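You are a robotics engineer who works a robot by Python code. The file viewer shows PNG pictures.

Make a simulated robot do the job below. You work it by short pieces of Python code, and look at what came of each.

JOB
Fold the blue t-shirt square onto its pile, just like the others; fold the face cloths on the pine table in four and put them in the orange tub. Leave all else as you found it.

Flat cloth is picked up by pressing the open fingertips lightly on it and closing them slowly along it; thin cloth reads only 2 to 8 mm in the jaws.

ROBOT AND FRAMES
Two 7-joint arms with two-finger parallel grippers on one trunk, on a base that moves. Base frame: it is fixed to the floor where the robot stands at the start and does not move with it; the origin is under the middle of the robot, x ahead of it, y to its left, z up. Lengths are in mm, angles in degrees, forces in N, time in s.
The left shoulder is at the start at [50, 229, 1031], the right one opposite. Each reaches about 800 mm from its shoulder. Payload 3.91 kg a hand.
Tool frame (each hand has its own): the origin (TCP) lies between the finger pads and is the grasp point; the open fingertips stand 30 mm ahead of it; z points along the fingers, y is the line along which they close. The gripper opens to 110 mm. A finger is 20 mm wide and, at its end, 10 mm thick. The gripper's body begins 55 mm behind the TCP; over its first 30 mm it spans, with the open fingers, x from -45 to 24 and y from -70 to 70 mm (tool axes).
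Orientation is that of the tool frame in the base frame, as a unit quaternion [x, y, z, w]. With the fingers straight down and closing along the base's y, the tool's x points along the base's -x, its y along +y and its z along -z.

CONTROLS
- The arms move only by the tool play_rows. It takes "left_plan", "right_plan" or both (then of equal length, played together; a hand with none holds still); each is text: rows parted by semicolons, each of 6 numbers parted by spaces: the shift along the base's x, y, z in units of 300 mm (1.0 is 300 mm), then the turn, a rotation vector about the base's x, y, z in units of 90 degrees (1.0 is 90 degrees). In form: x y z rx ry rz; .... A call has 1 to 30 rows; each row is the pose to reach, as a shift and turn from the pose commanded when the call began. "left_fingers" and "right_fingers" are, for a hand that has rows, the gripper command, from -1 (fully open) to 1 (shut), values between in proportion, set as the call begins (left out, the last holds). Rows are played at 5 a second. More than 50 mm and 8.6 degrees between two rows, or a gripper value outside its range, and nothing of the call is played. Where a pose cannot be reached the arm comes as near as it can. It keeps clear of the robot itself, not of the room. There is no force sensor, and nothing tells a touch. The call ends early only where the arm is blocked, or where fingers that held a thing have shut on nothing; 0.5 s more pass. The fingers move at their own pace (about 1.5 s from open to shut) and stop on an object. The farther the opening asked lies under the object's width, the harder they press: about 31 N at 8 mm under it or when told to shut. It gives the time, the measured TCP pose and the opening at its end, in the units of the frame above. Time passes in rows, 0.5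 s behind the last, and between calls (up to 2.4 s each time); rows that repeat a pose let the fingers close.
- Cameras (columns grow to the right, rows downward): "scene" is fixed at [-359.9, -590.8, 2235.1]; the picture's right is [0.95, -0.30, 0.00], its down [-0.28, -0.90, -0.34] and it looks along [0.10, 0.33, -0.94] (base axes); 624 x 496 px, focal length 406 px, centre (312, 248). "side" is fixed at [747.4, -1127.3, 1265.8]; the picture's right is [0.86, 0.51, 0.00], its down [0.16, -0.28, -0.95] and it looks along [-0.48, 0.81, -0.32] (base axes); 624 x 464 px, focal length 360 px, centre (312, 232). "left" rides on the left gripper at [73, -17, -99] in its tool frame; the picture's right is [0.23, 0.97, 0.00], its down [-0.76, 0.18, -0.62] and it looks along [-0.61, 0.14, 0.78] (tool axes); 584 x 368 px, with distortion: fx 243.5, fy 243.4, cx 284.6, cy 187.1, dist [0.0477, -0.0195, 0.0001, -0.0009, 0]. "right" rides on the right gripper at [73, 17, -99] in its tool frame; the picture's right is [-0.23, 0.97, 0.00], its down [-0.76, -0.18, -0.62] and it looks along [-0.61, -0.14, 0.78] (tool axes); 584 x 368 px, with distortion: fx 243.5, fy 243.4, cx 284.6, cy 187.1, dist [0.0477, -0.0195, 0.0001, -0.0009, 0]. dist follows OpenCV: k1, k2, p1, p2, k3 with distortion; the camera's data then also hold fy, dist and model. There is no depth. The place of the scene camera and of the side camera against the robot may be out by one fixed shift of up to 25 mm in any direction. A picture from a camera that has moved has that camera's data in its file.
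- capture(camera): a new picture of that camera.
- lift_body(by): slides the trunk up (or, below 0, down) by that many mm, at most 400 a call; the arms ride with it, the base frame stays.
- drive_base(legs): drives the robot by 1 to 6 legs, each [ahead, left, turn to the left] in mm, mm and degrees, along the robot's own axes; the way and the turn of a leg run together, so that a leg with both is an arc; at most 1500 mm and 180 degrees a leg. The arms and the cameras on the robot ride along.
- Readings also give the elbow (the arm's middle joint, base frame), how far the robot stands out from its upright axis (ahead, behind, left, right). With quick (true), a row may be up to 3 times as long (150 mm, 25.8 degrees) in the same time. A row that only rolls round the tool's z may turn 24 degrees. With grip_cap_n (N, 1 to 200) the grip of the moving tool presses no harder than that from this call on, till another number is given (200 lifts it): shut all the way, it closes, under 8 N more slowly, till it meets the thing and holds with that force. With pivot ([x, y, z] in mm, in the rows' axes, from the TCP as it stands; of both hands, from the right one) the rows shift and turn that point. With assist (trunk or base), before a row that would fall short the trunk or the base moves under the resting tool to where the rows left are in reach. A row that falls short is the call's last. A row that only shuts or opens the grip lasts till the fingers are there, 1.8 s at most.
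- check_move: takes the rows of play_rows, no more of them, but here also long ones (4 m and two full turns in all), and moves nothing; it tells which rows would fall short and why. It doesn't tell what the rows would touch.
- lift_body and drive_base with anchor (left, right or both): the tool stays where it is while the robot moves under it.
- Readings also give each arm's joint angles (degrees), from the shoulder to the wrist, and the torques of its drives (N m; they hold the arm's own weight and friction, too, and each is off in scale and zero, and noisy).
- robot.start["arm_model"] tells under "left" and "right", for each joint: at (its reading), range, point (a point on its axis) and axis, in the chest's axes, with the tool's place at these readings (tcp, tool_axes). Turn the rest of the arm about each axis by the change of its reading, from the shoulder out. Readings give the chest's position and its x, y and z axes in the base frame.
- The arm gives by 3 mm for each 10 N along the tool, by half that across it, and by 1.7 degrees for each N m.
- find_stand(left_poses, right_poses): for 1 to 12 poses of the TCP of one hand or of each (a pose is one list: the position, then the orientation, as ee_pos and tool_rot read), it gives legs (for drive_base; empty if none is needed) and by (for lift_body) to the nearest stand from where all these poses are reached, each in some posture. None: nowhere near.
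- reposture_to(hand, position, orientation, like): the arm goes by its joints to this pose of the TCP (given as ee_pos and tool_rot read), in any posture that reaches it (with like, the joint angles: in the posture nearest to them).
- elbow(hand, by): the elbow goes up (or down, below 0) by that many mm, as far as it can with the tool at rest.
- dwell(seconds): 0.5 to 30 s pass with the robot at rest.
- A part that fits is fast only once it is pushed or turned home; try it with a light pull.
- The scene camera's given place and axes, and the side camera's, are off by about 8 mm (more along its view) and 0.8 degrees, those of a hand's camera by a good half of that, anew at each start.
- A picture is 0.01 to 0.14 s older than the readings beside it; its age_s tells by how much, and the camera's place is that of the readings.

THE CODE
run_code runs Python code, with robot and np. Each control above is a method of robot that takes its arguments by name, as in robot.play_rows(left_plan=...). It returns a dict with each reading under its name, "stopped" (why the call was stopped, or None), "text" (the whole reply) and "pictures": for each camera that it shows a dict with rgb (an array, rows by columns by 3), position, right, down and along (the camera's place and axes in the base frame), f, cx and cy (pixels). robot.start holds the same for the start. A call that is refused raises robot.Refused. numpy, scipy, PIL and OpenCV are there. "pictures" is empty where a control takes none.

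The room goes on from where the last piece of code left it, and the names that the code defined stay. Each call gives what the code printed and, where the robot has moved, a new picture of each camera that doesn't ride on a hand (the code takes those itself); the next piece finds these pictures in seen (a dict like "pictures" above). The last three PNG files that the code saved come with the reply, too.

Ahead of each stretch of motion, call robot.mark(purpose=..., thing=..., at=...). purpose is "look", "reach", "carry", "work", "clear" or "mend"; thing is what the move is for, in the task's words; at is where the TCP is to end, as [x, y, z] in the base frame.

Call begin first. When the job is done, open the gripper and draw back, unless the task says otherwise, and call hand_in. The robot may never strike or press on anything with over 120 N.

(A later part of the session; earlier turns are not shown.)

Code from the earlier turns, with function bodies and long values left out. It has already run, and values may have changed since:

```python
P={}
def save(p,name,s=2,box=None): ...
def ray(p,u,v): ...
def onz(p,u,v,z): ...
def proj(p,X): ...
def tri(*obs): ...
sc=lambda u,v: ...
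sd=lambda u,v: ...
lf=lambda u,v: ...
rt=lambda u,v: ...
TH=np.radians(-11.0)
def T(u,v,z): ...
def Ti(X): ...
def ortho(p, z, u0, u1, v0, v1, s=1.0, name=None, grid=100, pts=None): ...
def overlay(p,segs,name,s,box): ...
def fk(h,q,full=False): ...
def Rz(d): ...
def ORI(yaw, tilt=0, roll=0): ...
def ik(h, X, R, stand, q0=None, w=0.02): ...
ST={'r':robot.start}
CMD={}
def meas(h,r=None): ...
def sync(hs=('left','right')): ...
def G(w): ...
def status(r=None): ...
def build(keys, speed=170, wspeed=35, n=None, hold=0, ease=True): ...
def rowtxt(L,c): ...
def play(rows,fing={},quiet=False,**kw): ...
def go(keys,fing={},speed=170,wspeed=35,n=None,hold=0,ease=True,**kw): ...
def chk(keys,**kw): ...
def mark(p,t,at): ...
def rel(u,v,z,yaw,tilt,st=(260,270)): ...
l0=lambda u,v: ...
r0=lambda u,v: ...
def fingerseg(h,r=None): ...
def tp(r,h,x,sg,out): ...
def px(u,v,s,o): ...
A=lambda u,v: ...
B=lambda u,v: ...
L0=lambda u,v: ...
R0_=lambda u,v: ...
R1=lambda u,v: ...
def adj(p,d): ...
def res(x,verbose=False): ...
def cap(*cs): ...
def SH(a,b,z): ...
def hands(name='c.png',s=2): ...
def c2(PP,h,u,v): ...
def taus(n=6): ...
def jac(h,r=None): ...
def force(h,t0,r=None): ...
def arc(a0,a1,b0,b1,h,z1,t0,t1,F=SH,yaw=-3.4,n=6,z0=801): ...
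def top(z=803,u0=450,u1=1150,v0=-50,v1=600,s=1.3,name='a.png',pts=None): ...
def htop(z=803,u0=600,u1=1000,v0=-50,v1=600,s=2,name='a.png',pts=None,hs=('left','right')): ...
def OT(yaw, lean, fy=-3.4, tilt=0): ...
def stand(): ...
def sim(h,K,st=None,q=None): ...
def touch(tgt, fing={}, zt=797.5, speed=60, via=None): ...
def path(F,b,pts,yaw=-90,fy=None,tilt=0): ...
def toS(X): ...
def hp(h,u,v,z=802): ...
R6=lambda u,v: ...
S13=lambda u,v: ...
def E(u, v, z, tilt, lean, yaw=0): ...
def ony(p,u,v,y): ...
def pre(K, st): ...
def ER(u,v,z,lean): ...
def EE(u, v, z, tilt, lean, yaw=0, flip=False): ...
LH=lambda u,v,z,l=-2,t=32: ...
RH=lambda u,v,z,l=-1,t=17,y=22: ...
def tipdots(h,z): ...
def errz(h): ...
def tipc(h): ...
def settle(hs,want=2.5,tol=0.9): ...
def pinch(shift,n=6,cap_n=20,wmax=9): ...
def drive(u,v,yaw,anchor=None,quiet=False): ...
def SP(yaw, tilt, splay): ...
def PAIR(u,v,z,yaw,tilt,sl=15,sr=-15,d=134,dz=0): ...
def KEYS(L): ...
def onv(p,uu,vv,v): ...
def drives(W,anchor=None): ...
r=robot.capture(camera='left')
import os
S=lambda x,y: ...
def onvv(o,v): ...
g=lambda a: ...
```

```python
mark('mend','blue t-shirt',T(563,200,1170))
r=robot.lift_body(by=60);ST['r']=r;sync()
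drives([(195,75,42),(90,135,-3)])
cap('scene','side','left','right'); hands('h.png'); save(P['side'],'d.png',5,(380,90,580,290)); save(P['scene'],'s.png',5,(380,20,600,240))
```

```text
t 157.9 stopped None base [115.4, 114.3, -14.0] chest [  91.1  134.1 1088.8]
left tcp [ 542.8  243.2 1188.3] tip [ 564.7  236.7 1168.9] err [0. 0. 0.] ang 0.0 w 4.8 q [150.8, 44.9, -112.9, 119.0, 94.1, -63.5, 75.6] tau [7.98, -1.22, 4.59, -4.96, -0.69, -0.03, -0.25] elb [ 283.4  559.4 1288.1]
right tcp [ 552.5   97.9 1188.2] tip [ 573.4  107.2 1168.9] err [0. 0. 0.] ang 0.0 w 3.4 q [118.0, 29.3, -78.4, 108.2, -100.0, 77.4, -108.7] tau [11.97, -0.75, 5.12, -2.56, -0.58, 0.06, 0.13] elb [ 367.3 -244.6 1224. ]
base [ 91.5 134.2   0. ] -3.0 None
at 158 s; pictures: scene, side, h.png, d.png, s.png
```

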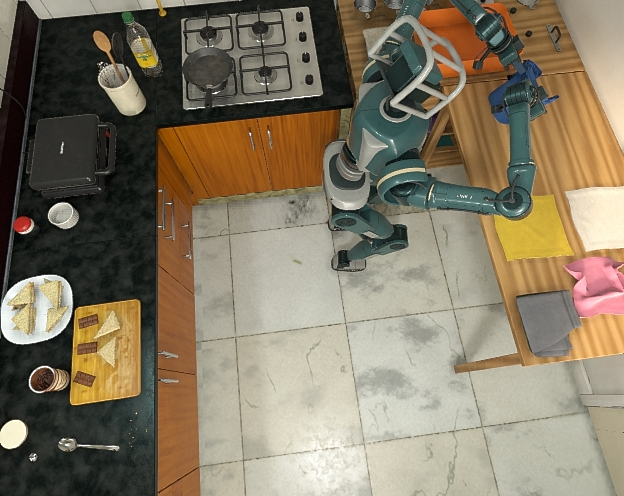

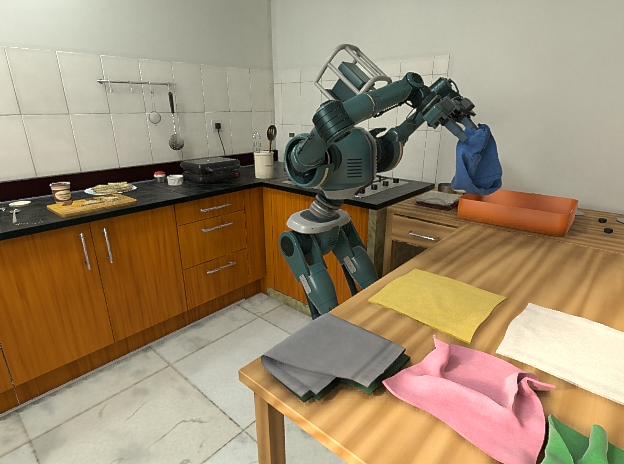

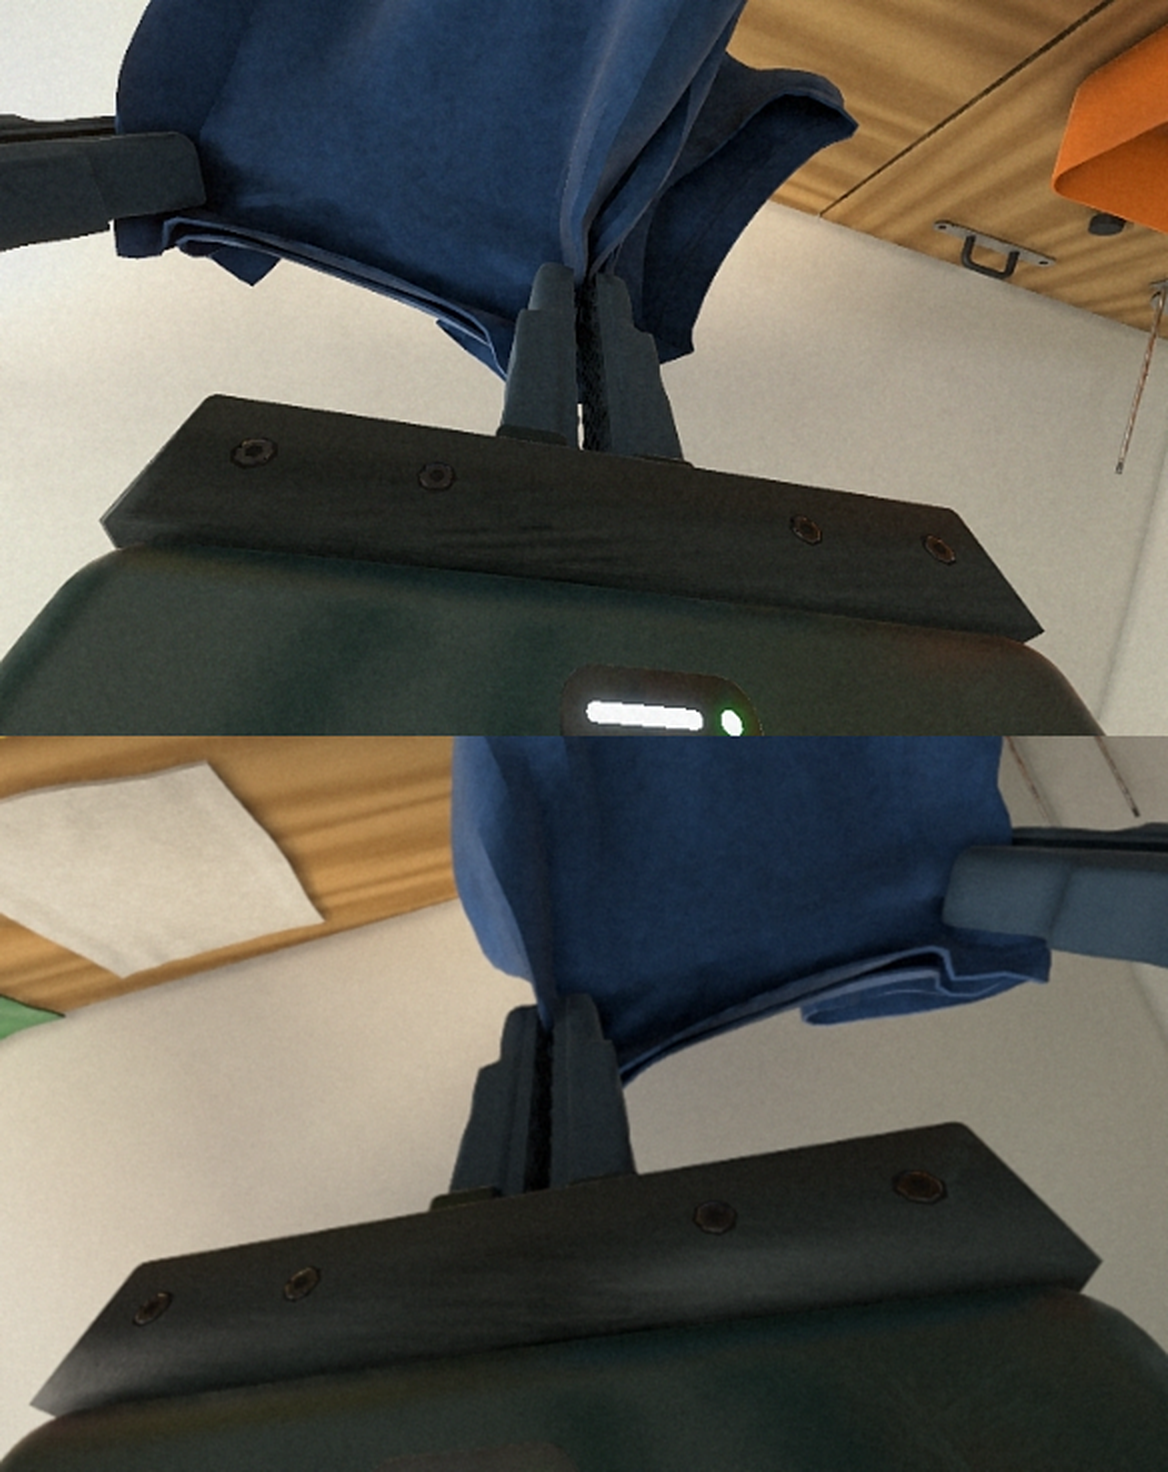

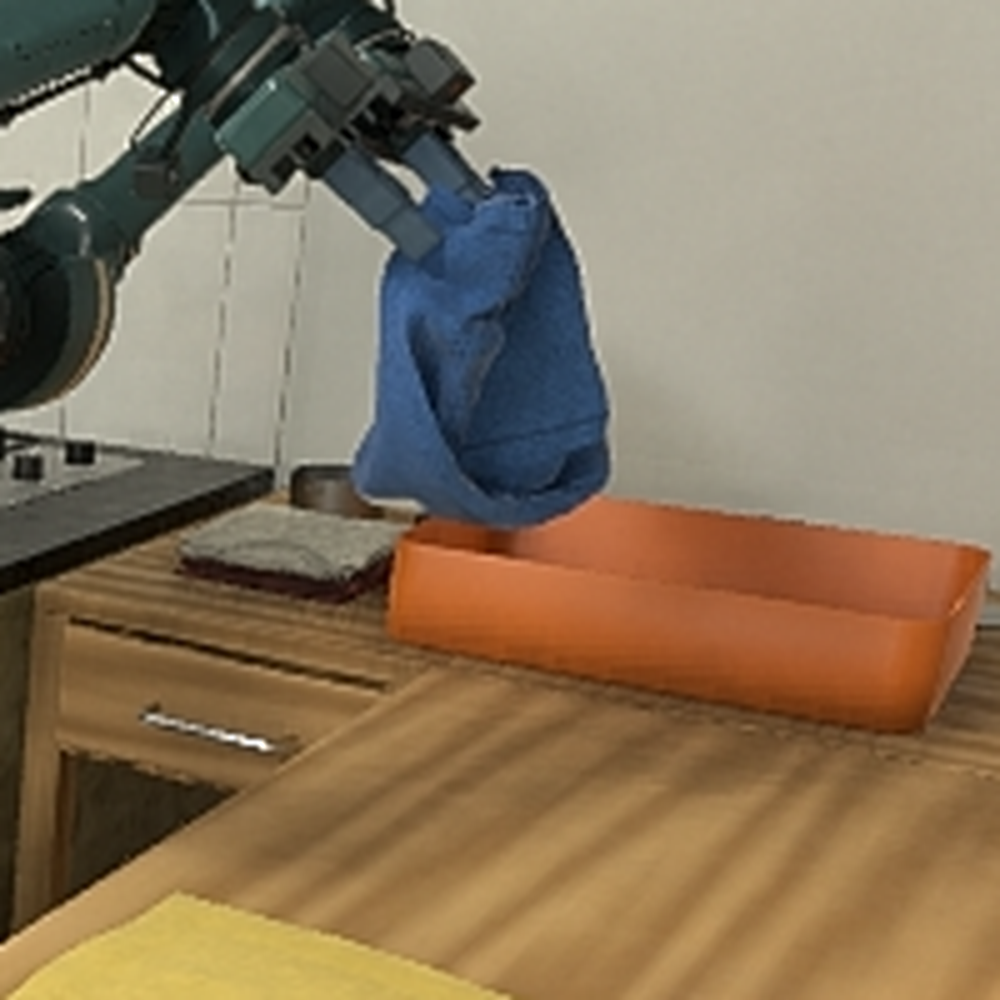

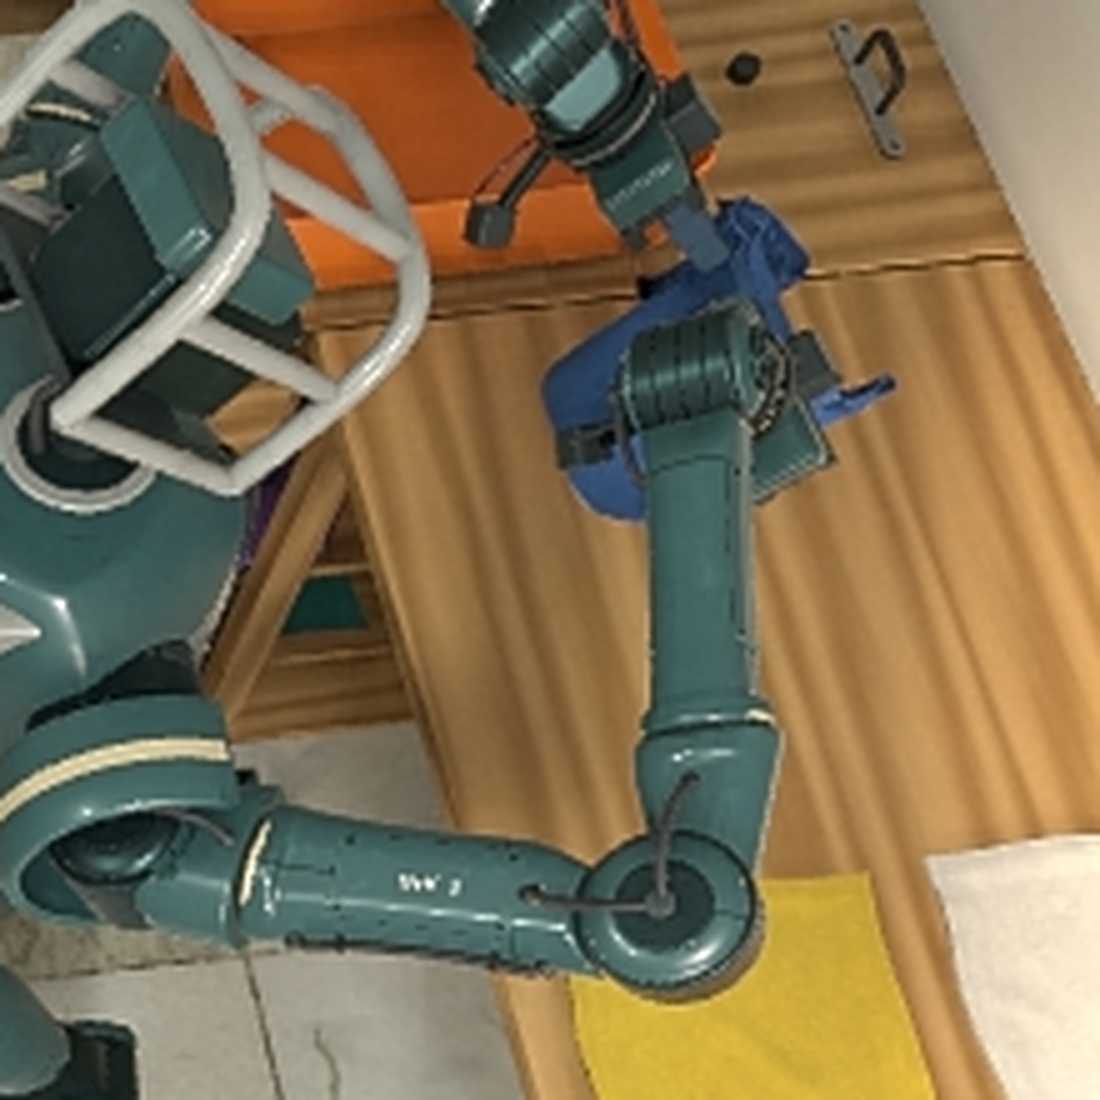

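```python
L4=[PAIR(640,205,1080,1,50,d=134),PAIR(662,215,1000,0,52,d=138),PAIR(645,215,965,0,54,d=140),PAIR(570,215,895,0,58,18,-18,146),PAIR(487,215,836,0,60,20,-20,150)]
K=KEYS(L4)
for h in K: sim(h,K[h])
chk(K)
for h in K:
    p,R=K[h][-1];x=p-30*R[:,2]
    print(h,'cam',Ti(x+R@np.array([73,17 if h=='right' else -17,-99])),[Ti(x+R@np.array([a,b,c])) for a in(24,) for b in(-70,70) for c in(-55,-85)])
```

```text
left [ 638.8  272.  1080. ] [ 138.   50. -122.  118.   75.  -50.   73.] 0.0 0.0 [ 314.3  579.3 1238.7]
left [ 662.  284. 1000.] [ 126.   53. -125.  119.   55.  -44.   82.] 0.0 0.0 [ 335.1  587.  1197.7]
left [645. 285. 965.] [ 120.   55. -125.  124.   41.  -46.   90.] 0.0 0.0 [ 336.2  596.3 1173.5]
left [570. 288. 895.] [ 104.   65. -127.  139.    9.  -52.  104.] 0.0 0.0 [ 313.1  625.2 1113.9]
left [487. 290. 836.] [  78.   70. -125.  142.  -26.  -54.  113.] 17.7 2.4 [ 281.7  640.5 1052.2]
right [ 641.2  138.  1080. ] [ 108.   22.  -87.  103. -117.   70. -103.] 0.0 0.0 [ 402.9 -210.4 1182. ]
right [ 662.  146. 1000.] [  99.   20.  -93.  103. -131.   65.  -96.] 0.0 0.0 [ 417.7 -201.6 1136.4]
right [645. 145. 965.] [  96.   21.  -96.  108. -141.   67.  -90.] 0.0 0.0 [ 418.6 -206.5 1115.2]
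right [570. 142. 895.] [  89.   23. -107.  123. -162.   72.  -73.] 0.0 0.0 [ 415.8 -216.4 1080.3]
right [487. 140. 836.] [ 120.  -18. -145.  132. -162.   77.   -9.] 3.1 1.6 [ 395.4   -5.  1219.2]
left hand would fall short: row 15, 16, 17 (row 15: joint 4 at its end (1 is at the shoulder); short by 22.0 mm and 1.0 degrees; the last pose is in reach with the trunk moved by 50.0 mm; with assist the robot looks for a place from which the rows are in reach)
left cam [340.5 318.1 836.3] [array([385.1, 253.3, 867.1]), array([360.7, 263.6, 881.2]), array([426.6, 384.9, 843.2]), array([402.1, 395.1, 857.3])]
right cam [340.5 111.9 836.3] [array([426.6,  45.1, 843.2]), array([402.1,  34.9, 857.3]), array([385.1, 176.7, 867.1]), array([360.7, 166.4, 881.2])]
at 159 s; pictures: scene, side
```

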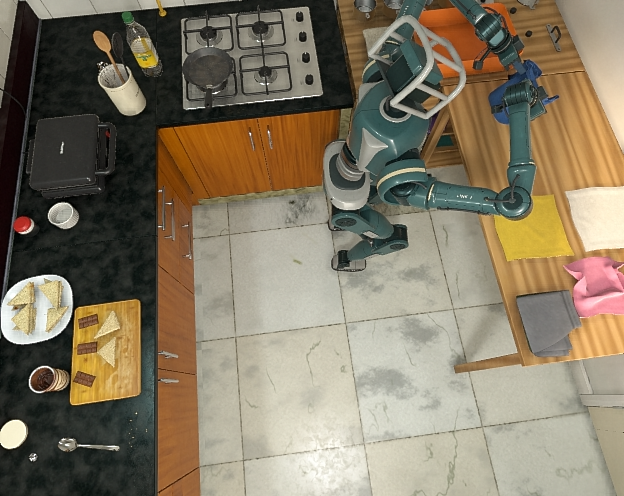

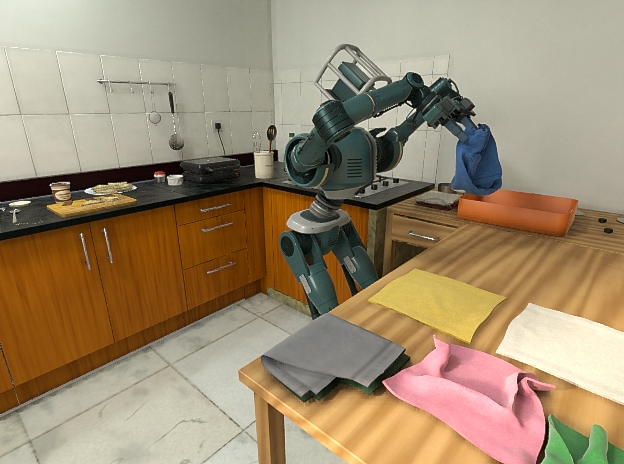

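```python
for vc,tl,sp in [(195,45,18),(195,40,22),(180,48,22)]:
    L4=[PAIR(640,190,1080,1,48,d=134),PAIR(662,vc,1000,0,48,d=138),PAIR(645,vc,965,0,48,d=140),PAIR(570,vc,895,0,tl+2,sp,-sp,146),PAIR(490,vc,834,0,tl,sp,-sp,150),PAIR(440,vc,850,0,tl-8,sp,-sp,200)]
    K=KEYS(L4);print(vc,tl,sp)
    for h in K: sim(h,K[h])
    chk(K)
```

```text
195 45 18
left [ 638.8  257.  1080. ] [ 138.   47. -121.  116.   78.  -51.   74.] 0.0 0.0 [ 322.9  566.4 1247.2]
left [ 662.  264. 1000.] [ 127.   48. -124.  116.   63.  -44.   80.] 0.0 0.0 [ 347.8  568.1 1212.6]
left [645. 265. 965.] [ 122.   50. -125.  121.   53.  -45.   87.] 0.0 0.0 [ 350.7  575.6 1193.7]
left [570. 268. 895.] [ 112.   58. -126.  135.   32.  -49.   99.] 0.0 0.0 [ 335.5  605.5 1143.3]
left [490. 270. 834.] [  93.   62. -124.  142.   15.  -55.  103.] 16.3 1.7 [ 326.7  617.7 1086.6]
left [440. 295. 850.] [ 61.  76. -79. 142.  51. -54.  68.] 41.3 8.5 [ 252.8  651.3 1046.9]
right [ 641.2  123.  1080. ] [ 108.   24.  -87.  103. -114.   70. -105.] 0.0 0.0 [ 398.2 -221.8 1181.1]
right [ 662.  126. 1000.] [ 100.   23.  -92.  102. -125.   65. -100.] 0.0 0.0 [ 411.2 -216.8 1139.6]
right [645. 125. 965.] [  97.   25.  -94.  107. -131.   65.  -95.] 0.0 0.0 [ 411.4 -222.5 1121.5]
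right [570. 122. 895.] [  88.   29.  -98.  122. -146.   68.  -84.] 0.0 0.0 [ 402.6 -243.8 1076.3]
right [490. 120. 834.] [  79.   28. -105.  133. -159.   78.  -74.] 0.0 0.0 [ 398.1 -239.8 1027.6]
right [440.  95. 850.] [  83.   32. -103.  142. -147.   79.  -72.] 2.0 0.3 [ 390.2 -260.9 1050.6]
left hand would fall short: row 16, 17, 18, 19 (row 16: joint 4 at its end (1 is at the shoulder); short by 27.0 mm and 3.0 degrees; the last pose is in reach with the trunk moved by 100.0 mm; with assist the robot looks for a place from which the rows are in reach)
195 40 22
left [ 638.8  257.  1080. ] [ 138.   47. -121.  116.   78.  -51.   74.] 0.0 0.0 [ 322.9  566.4 1247.2]
left [ 662.  264. 1000.] [ 127.   48. -124.  116.   63.  -44.   80.] 0.0 0.0 [ 347.8  568.1 1212.6]
left [645. 265. 965.] [ 122.   50. -125.  121.   53.  -45.   87.] 0.0 0.0 [ 350.7  575.6 1193.7]
left [570. 268. 895.] [ 115.   60. -128.  132.   43.  -41.   91.] 0.0 0.0 [ 325.3  611.4 1149.7]
left [490. 270. 834.] [ 100.   65. -128.  142.   23.  -47.  100.] 6.5 1.0 [ 311.8  626.8 1102.5]
left [440. 295. 850.] [  87.   79. -105.  142.   59.  -47.   67.] 28.5 6.4 [ 247.7  655.9 1079.6]
right [ 641.2  123.  1080. ] [ 108.   24.  -87.  103. -114.   70. -105.] 0.0 0.0 [ 398.2 -221.8 1181.1]
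right [ 662.  126. 1000.] [ 100.   23.  -92.  102. -125.   65. -100.] 0.0 0.0 [ 411.2 -216.8 1139.6]
right [645. 125. 965.] [  97.   25.  -94.  107. -131.   65.  -95.] 0.0 0.0 [ 411.4 -222.5 1121.5]
right [570. 122. 895.] [  88.   32.  -97.  121. -138.   61.  -88.] 0.0 0.0 [ 395.3 -256.9 1079. ]
right [490. 120. 834.] [  79.   32. -102.  132. -153.   69.  -78.] 0.0 0.0 [ 388.1 -258.8 1031.6]
right [440.  95. 850.] [  82.   38. -100.  141. -141.   71.  -77.] 0.0 0.0 [ 374.2 -283.9 1049.6]
left hand would fall short: row 16, 17, 18, 19 (row 16: joint 4 at its end (1 is at the shoulder); short by 13.0 mm and 1.0 degrees; the last pose is in reach with the trunk moved by 100.0 mm; with assist the robot looks for a place from which the rows are in reach)
180 48 22
left [ 638.8  257.  1080. ] [ 138.   47. -121.  116.   78.  -51.   74.] 0.0 0.0 [ 322.9  566.4 1247.2]
left [ 662.  249. 1000.] [ 126.   45. -124.  116.   62.  -45.   83.] 0.0 0.0 [ 356.5  557.4 1216. ]
left [645. 250. 965.] [ 122.   47. -124.  120.   53.  -46.   90.] 0.0 0.0 [ 360.2  563.8 1198.6]
left [570. 253. 895.] [ 108.   58. -125.  135.   24.  -47.  101.] 0.0 0.0 [ 337.3  606.5 1131.6]
left [490. 255. 834.] [  88.   62. -123.  142.    6.  -53.  106.] 13.9 1.4 [ 325.1  618.4 1073.8]
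left [440. 280. 850.] [ 58.  77. -82. 142.  44. -45.  69.] 42.6 8.4 [ 245.7  653.4 1044.9]
right [ 641.2  123.  1080. ] [ 108.   24.  -87.  103. -114.   70. -105.] 0.0 0.0 [ 398.2 -221.8 1181.1]
right [ 662.  111. 1000.] [ 100.   26.  -92.  104. -125.   64. -101.] 0.0 0.0 [ 405.5 -229.9 1138.4]
right [645. 110. 965.] [  97.   27.  -94.  109. -131.   64.  -96.] 0.0 0.0 [ 405.2 -235.9 1120.6]
right [570. 107. 895.] [  85.   35.  -98.  125. -151.   62.  -86.] 0.0 0.0 [ 384.3 -272.3 1063. ]
right [490. 105. 834.] [  89.   30. -116.  135. -162.   69.  -66.] 3.5 2.3 [ 397.5 -253.  1076.3]
right [440.  80. 850.] [ 100.   32. -121.  142. -153.   64.  -60.] 14.7 1.8 [ 389.2 -263.  1124.7]
left hand would fall short: row 16, 17, 18, 19 (row 16: joint 4 at its end (1 is at the shoulder); short by 24.0 mm and 3.0 degrees; the last pose is in reach with the trunk moved by 100.0 mm; with assist the robot looks for a place from which the rows are in reach)
right hand would fall short: row 15, 18, 19 (row 15: joint 5 at its end (1 is at the shoulder); short by 11.0 mm and 0.0 degrees; the last pose is in reach with the trunk moved by 50.0 mm; with assist the robot looks for a place from which the rows are in reach)
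at 159 s; pictures: scene, side
```

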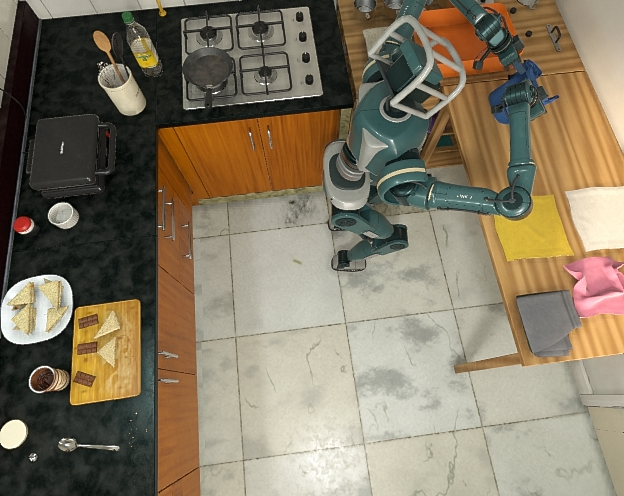

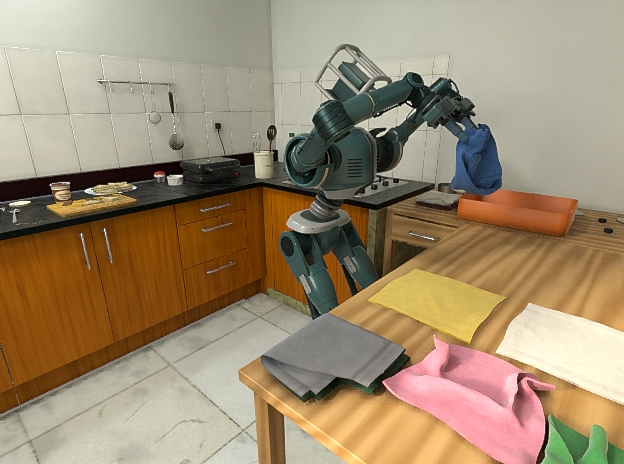

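```python
mark('mend','blue t-shirt',T(470,195,1170))
drives([(0,140,0)])
vc=205
L4=[PAIR(600,vc,1110,1,48,d=134),PAIR(660,vc,1000,0,50,d=138),PAIR(645,vc,965,0,50,d=140),PAIR(570,vc,895,0,52,18,-18,146),PAIR(490,vc,834,0,54,20,-20,150)]
K=KEYS(L4+[PAIR(440,vc,850,0,45,20,-20,200)])
for h in K: sim(h,K[h])
chk(K)
```

```text
t 160.9 stopped None base [26.0, 135.1, -11.1] chest [  -1.7  139.1 1088.6]
left tcp [ 443.7  271.7 1188.6] tip [ 465.9  266.3 1169.2] err [0. 0. 0.] ang 0.0 w 4.8 q [150.7, 44.8, -112.8, 119.0, 94.0, -63.5, 75.7] tau [8.49, -1.48, 4.64, -4.8, -0.74, -0.03, -0.17] elb [ 168.5  573.7 1287.9]
right tcp [ 461.2  127.6 1188.3] tip [ 481.7  138.1 1169. ] err [0. 0. 0.] ang 0.0 w 3.4 q [118.0, 29.2, -78.4, 108.2, -100.0, 77.4, -108.6] tau [11.72, -0.11, 4.74, -2.23, -0.67, 0.11, 0.14] elb [ 295.3 -223.7 1224.1]
base [ -0.3 137.6   0. ] -0.09999999999999964 None
left [ 598.8  272.  1110. ] [ 133.   39. -117.   99.   88.  -48.   59.] 0.0 0.0 [ 239.3  550.1 1252.9]
left [ 660.  274. 1000.] [ 118.   36. -121.   92.   72.  -35.   65.] 0.0 0.0 [ 285.6  534.7 1200.7]
left [645. 275. 965.] [ 114.   38. -121.   97.   62.  -35.   74.] 0.0 0.0 [ 286.   544.7 1183.3]
left [570. 278. 895.] [ 101.   49. -116.  115.   33.  -40.   90.] 0.0 0.0 [ 261.9  591.4 1122.2]
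left [490. 280. 834.] [  86.   57. -115.  128.    7.  -46.  101.] 0.0 0.0 [ 231.4  618.4 1068.9]
left [440. 305. 850.] [  95.   67. -118.  137.   26.  -45.   90.] 0.0 0.0 [ 188.6  645.3 1091.6]
right [ 601.2  138.  1110. ] [ 110.   22.  -86.   90. -110.   68. -114.] 0.0 0.0 [ 324.5 -190.  1188.6]
right [ 660.  136. 1000.] [  98.   20.  -93.   83. -123.   56. -112.] 0.0 0.0 [ 342.7 -178.8 1129.5]
right [645. 135. 965.] [  95.   22.  -94.   88. -129.   56. -106.] 0.0 0.0 [ 341.8 -187.6 1112.6]
right [570. 132. 895.] [  85.   29.  -96.  107. -149.   59.  -92.] 0.0 0.0 [ 327.  -223.8 1062. ]
right [490. 130. 834.] [  99.   23. -124.  120. -162.   60.  -59.] 3.7 2.8 [ 337.9 -196.3 1121.1]
right [440. 105. 850.] [ 103.   30. -125.  131. -156.   59.  -59.] 0.0 0.0 [ 318.9 -232.3 1141.4]
right hand would fall short: row 17 (row 17: joint 5 at its end (1 is at the shoulder); short by 17.0 mm and 1.0 degrees; another posture of the arm reaches the last pose; with assist the robot looks for a place from which the rows are in reach)
at 161 s; pictures: scene, side
```

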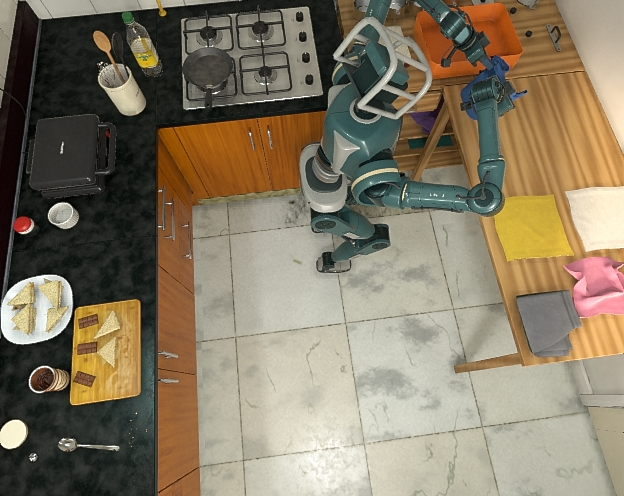

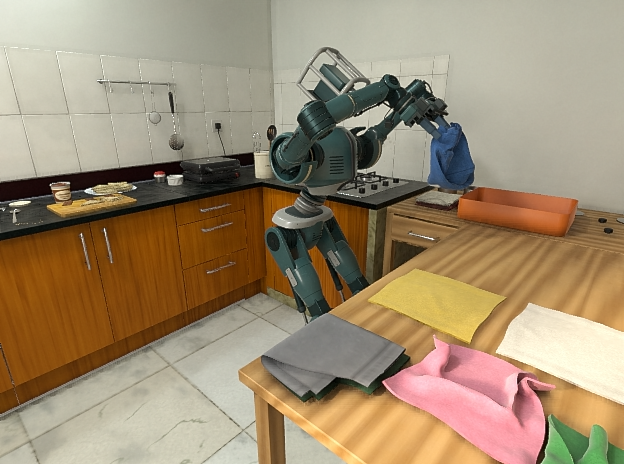

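```python
vc=205
L4=[PAIR(600,vc,1110,1,48,d=134),PAIR(662,vc,1005,0,48,d=138),PAIR(647,vc,965,0,48,d=140),PAIR(572,vc,893,0,47,16,-13,145),PAIR(492,vc,834,0,45,18,-12,148)]
K=KEYS(L4)
def ok(K,**kw):
    rows=build(K,**kw);a={}
    for h,L in rows.items():
        idx=np.unique(np.linspace(0,len(L)-1,min(len(L),30)).round().astype(int));a[h+'_plan']=rowtxt([L[i] for i in idx],CMD[h])
    t=robot.check_move(**a)['text'];print(t);return 'every row is in reach' in t
if ok(K):
    mark('mend','blue t-shirt',T(492,vc,834))
    go(K,speed=160)
cap('scene','side','left','right'); hands('h.png'); save(P['side'],'d.png',6,(380,170,560,300)); save(P['scene'],'s.png',6,(400,60,580,220))
```

```text
every row is in reach
t 168.6 stopped None base [25.6, 135.2, -11.1] chest [  -1.9  139.2 1088.8]
left tcp [471.1 285.6 853.3] tip [491.2 276.1 833.2] err [-0.8 -2.6 -0.9] ang 0.6 w 5.1 q [98.0, 52.1, -122.5, 125.3, 24.9, -44.0, 99.1] tau [9.99, 3.14, 4.86, -1.96, -0.34, -1.38, -0.13] elb [ 250.5  603.1 1106.9]
right tcp [470.4 128.4 854.7] tip [491.2 135.1 834.1] err [-0.8  3.7 -0. ] ang 0.9 w 3.4 q [82.5, 26.0, -102.7, 116.5, -151.2, 71.6, -80.1] tau [12.24, 2.75, 4.44, 0.29, -0.16, 1.69, 0.09] elb [ 332.8 -207.3 1047. ]
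at 169 s; pictures: scene, side, h.png, d.png, s.png
```

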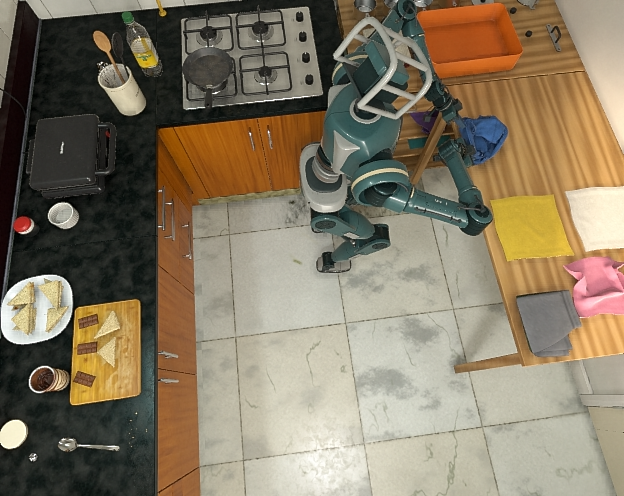

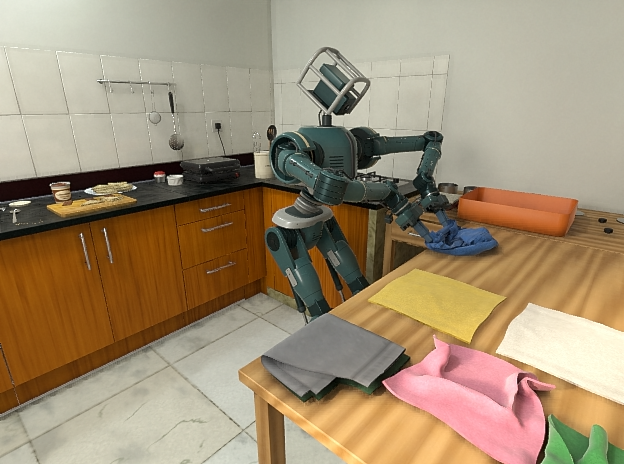

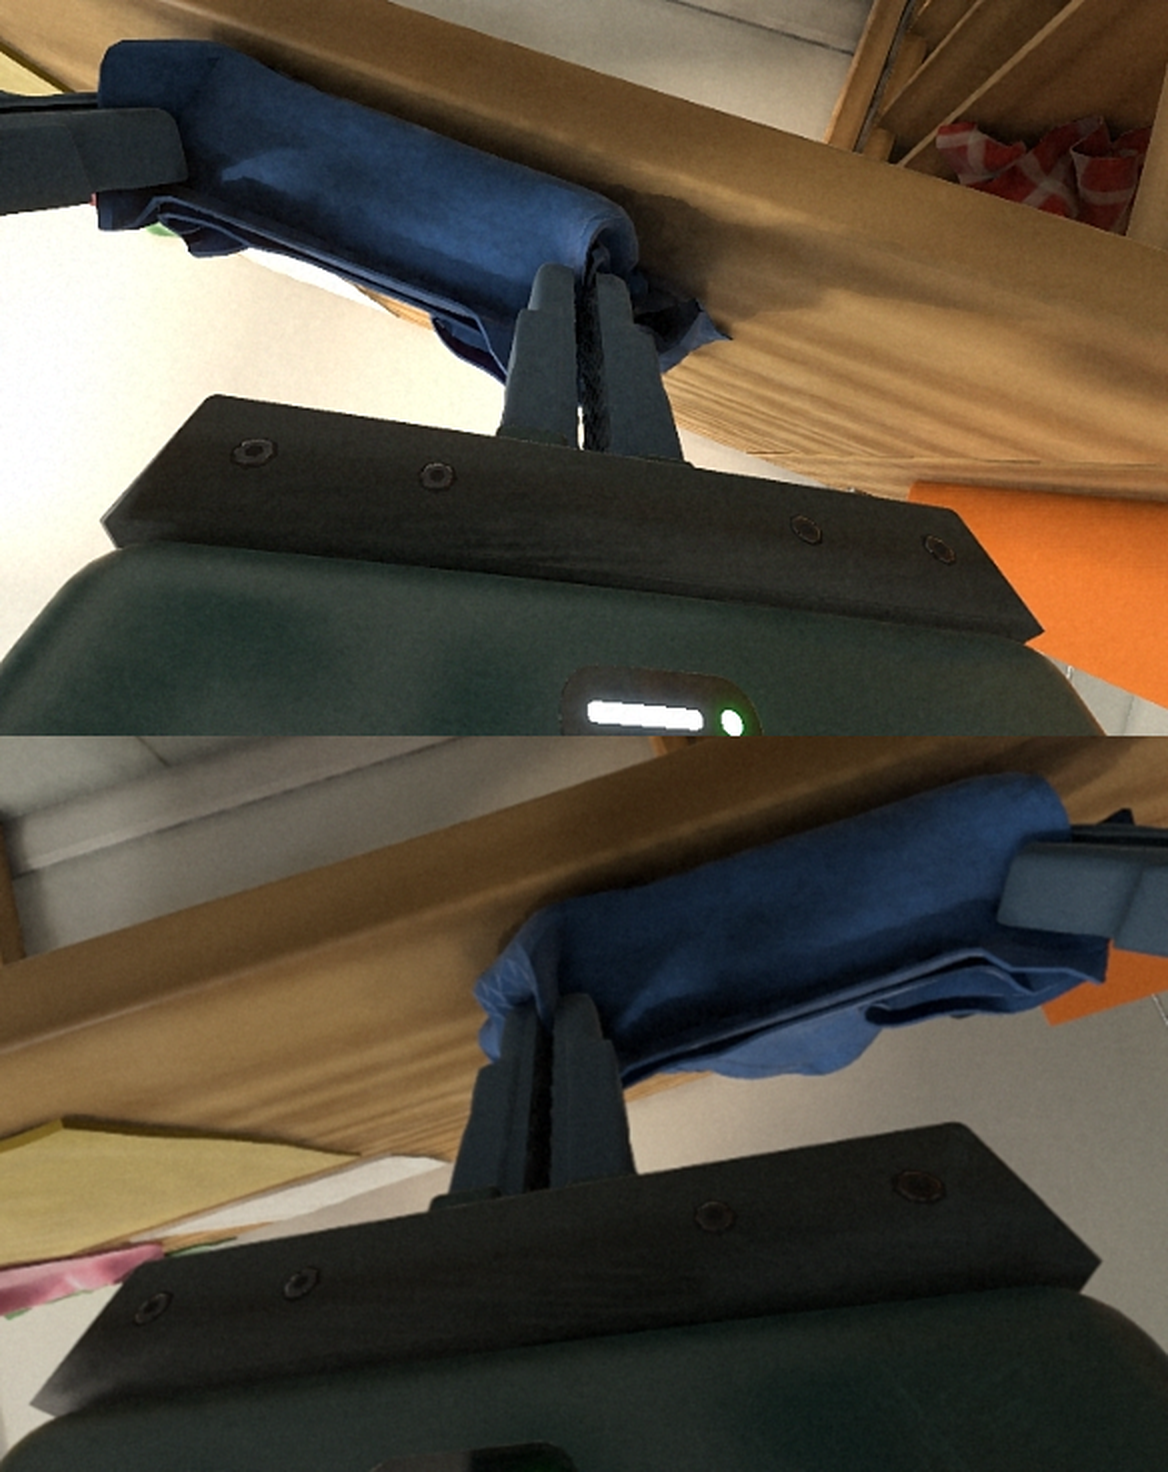

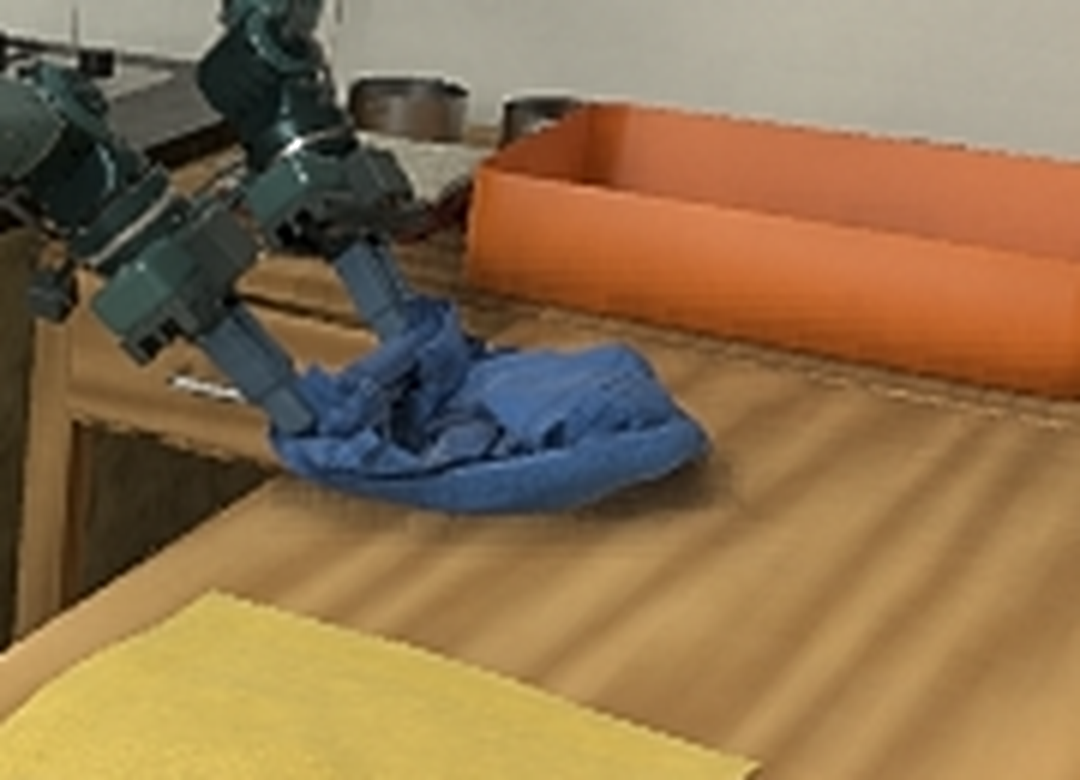

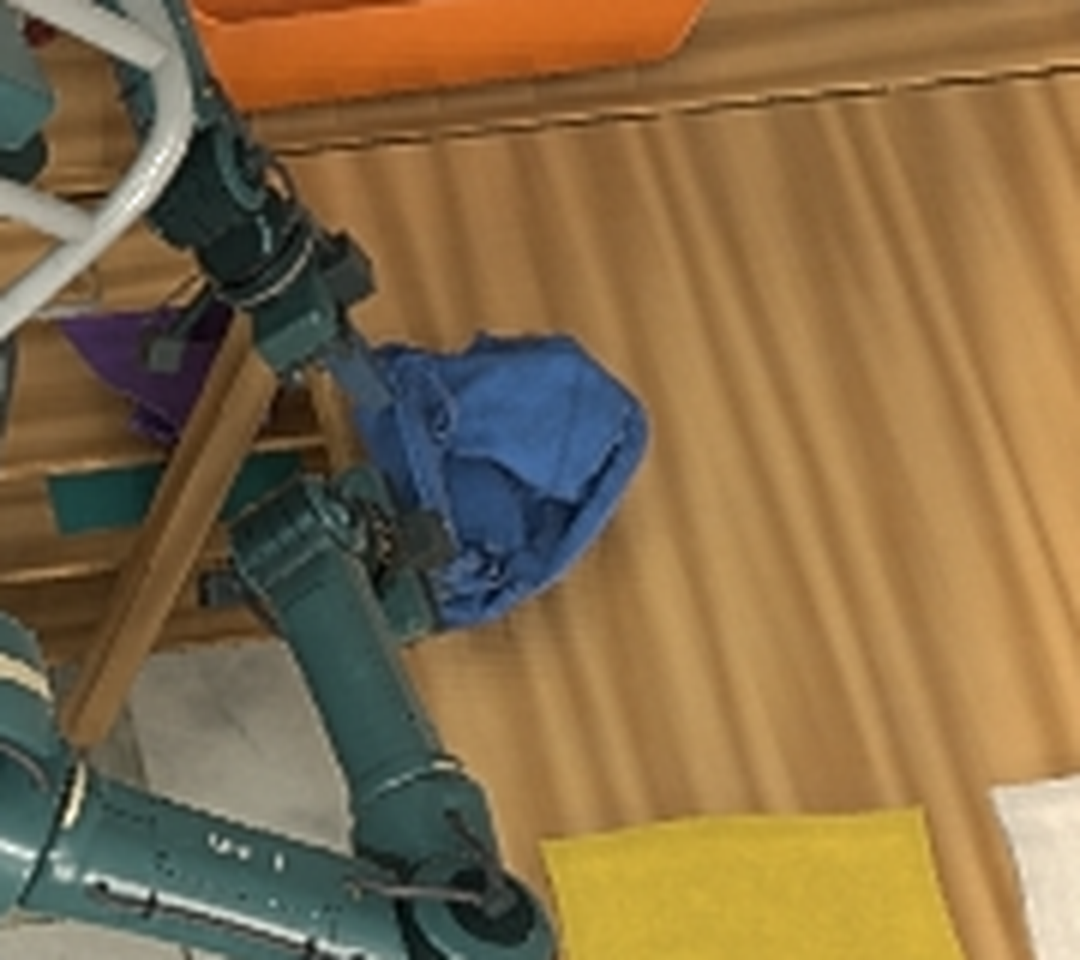

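```python
mark('clear','blue t-shirt',T(450,205,950))
go(KEYS([PAIR(488,vc,830,0,45,18,-12,142)]),{'left':26,'right':26},n=3,ease=False,quiet=True,grip_cap_n=200)
K=KEYS([PAIR(445,vc,842,0,42,18,-12,165),PAIR(425,vc,890,0,35,14,-10,200),PAIR(450,vc,960,0,20,6,-6,230)])
if ok(K): go(K,{'left':36,'right':36},speed=140)
cap('scene','side','left','right'); hands('h.png'); save(P['side'],'d.png',9,(400,200,520,280)); save(P['scene'],'s.png',10,(430,90,540,190))
```

```text
every row is in reach
t 172.1 stopped None base [25.6, 135.2, -11.1] chest [  -1.9  139.1 1088.3]
left tcp [439.8 322.9 988.6] tip [449.9 319.9 960.5] err [-0.  -0.2  0.6] ang 0.2 w 36.0 q [124.1, 51.5, -114.4, 120.4, 93.5, -68.8, 66.1] tau [9.5, -1.57, 5.91, -2.28, -0.27, 0.21, -0.17] elb [ 223.6  599.6 1197.9]
right tcp [439.1  87.  987.8] tip [449.3  90.1 959.8] err [-0.7  0.1 -0.2] ang 0.1 w 36.4 q [98.2, 30.0, -84.4, 113.2, -98.9, 87.8, -97.6] tau [12.62, -0.8, 6.08, -0.94, -0.07, -0.06, 0.0] elb [ 324.2 -227.2 1130. ]
at 172 s; pictures: scene, side, h.png, d.png, s.png
```

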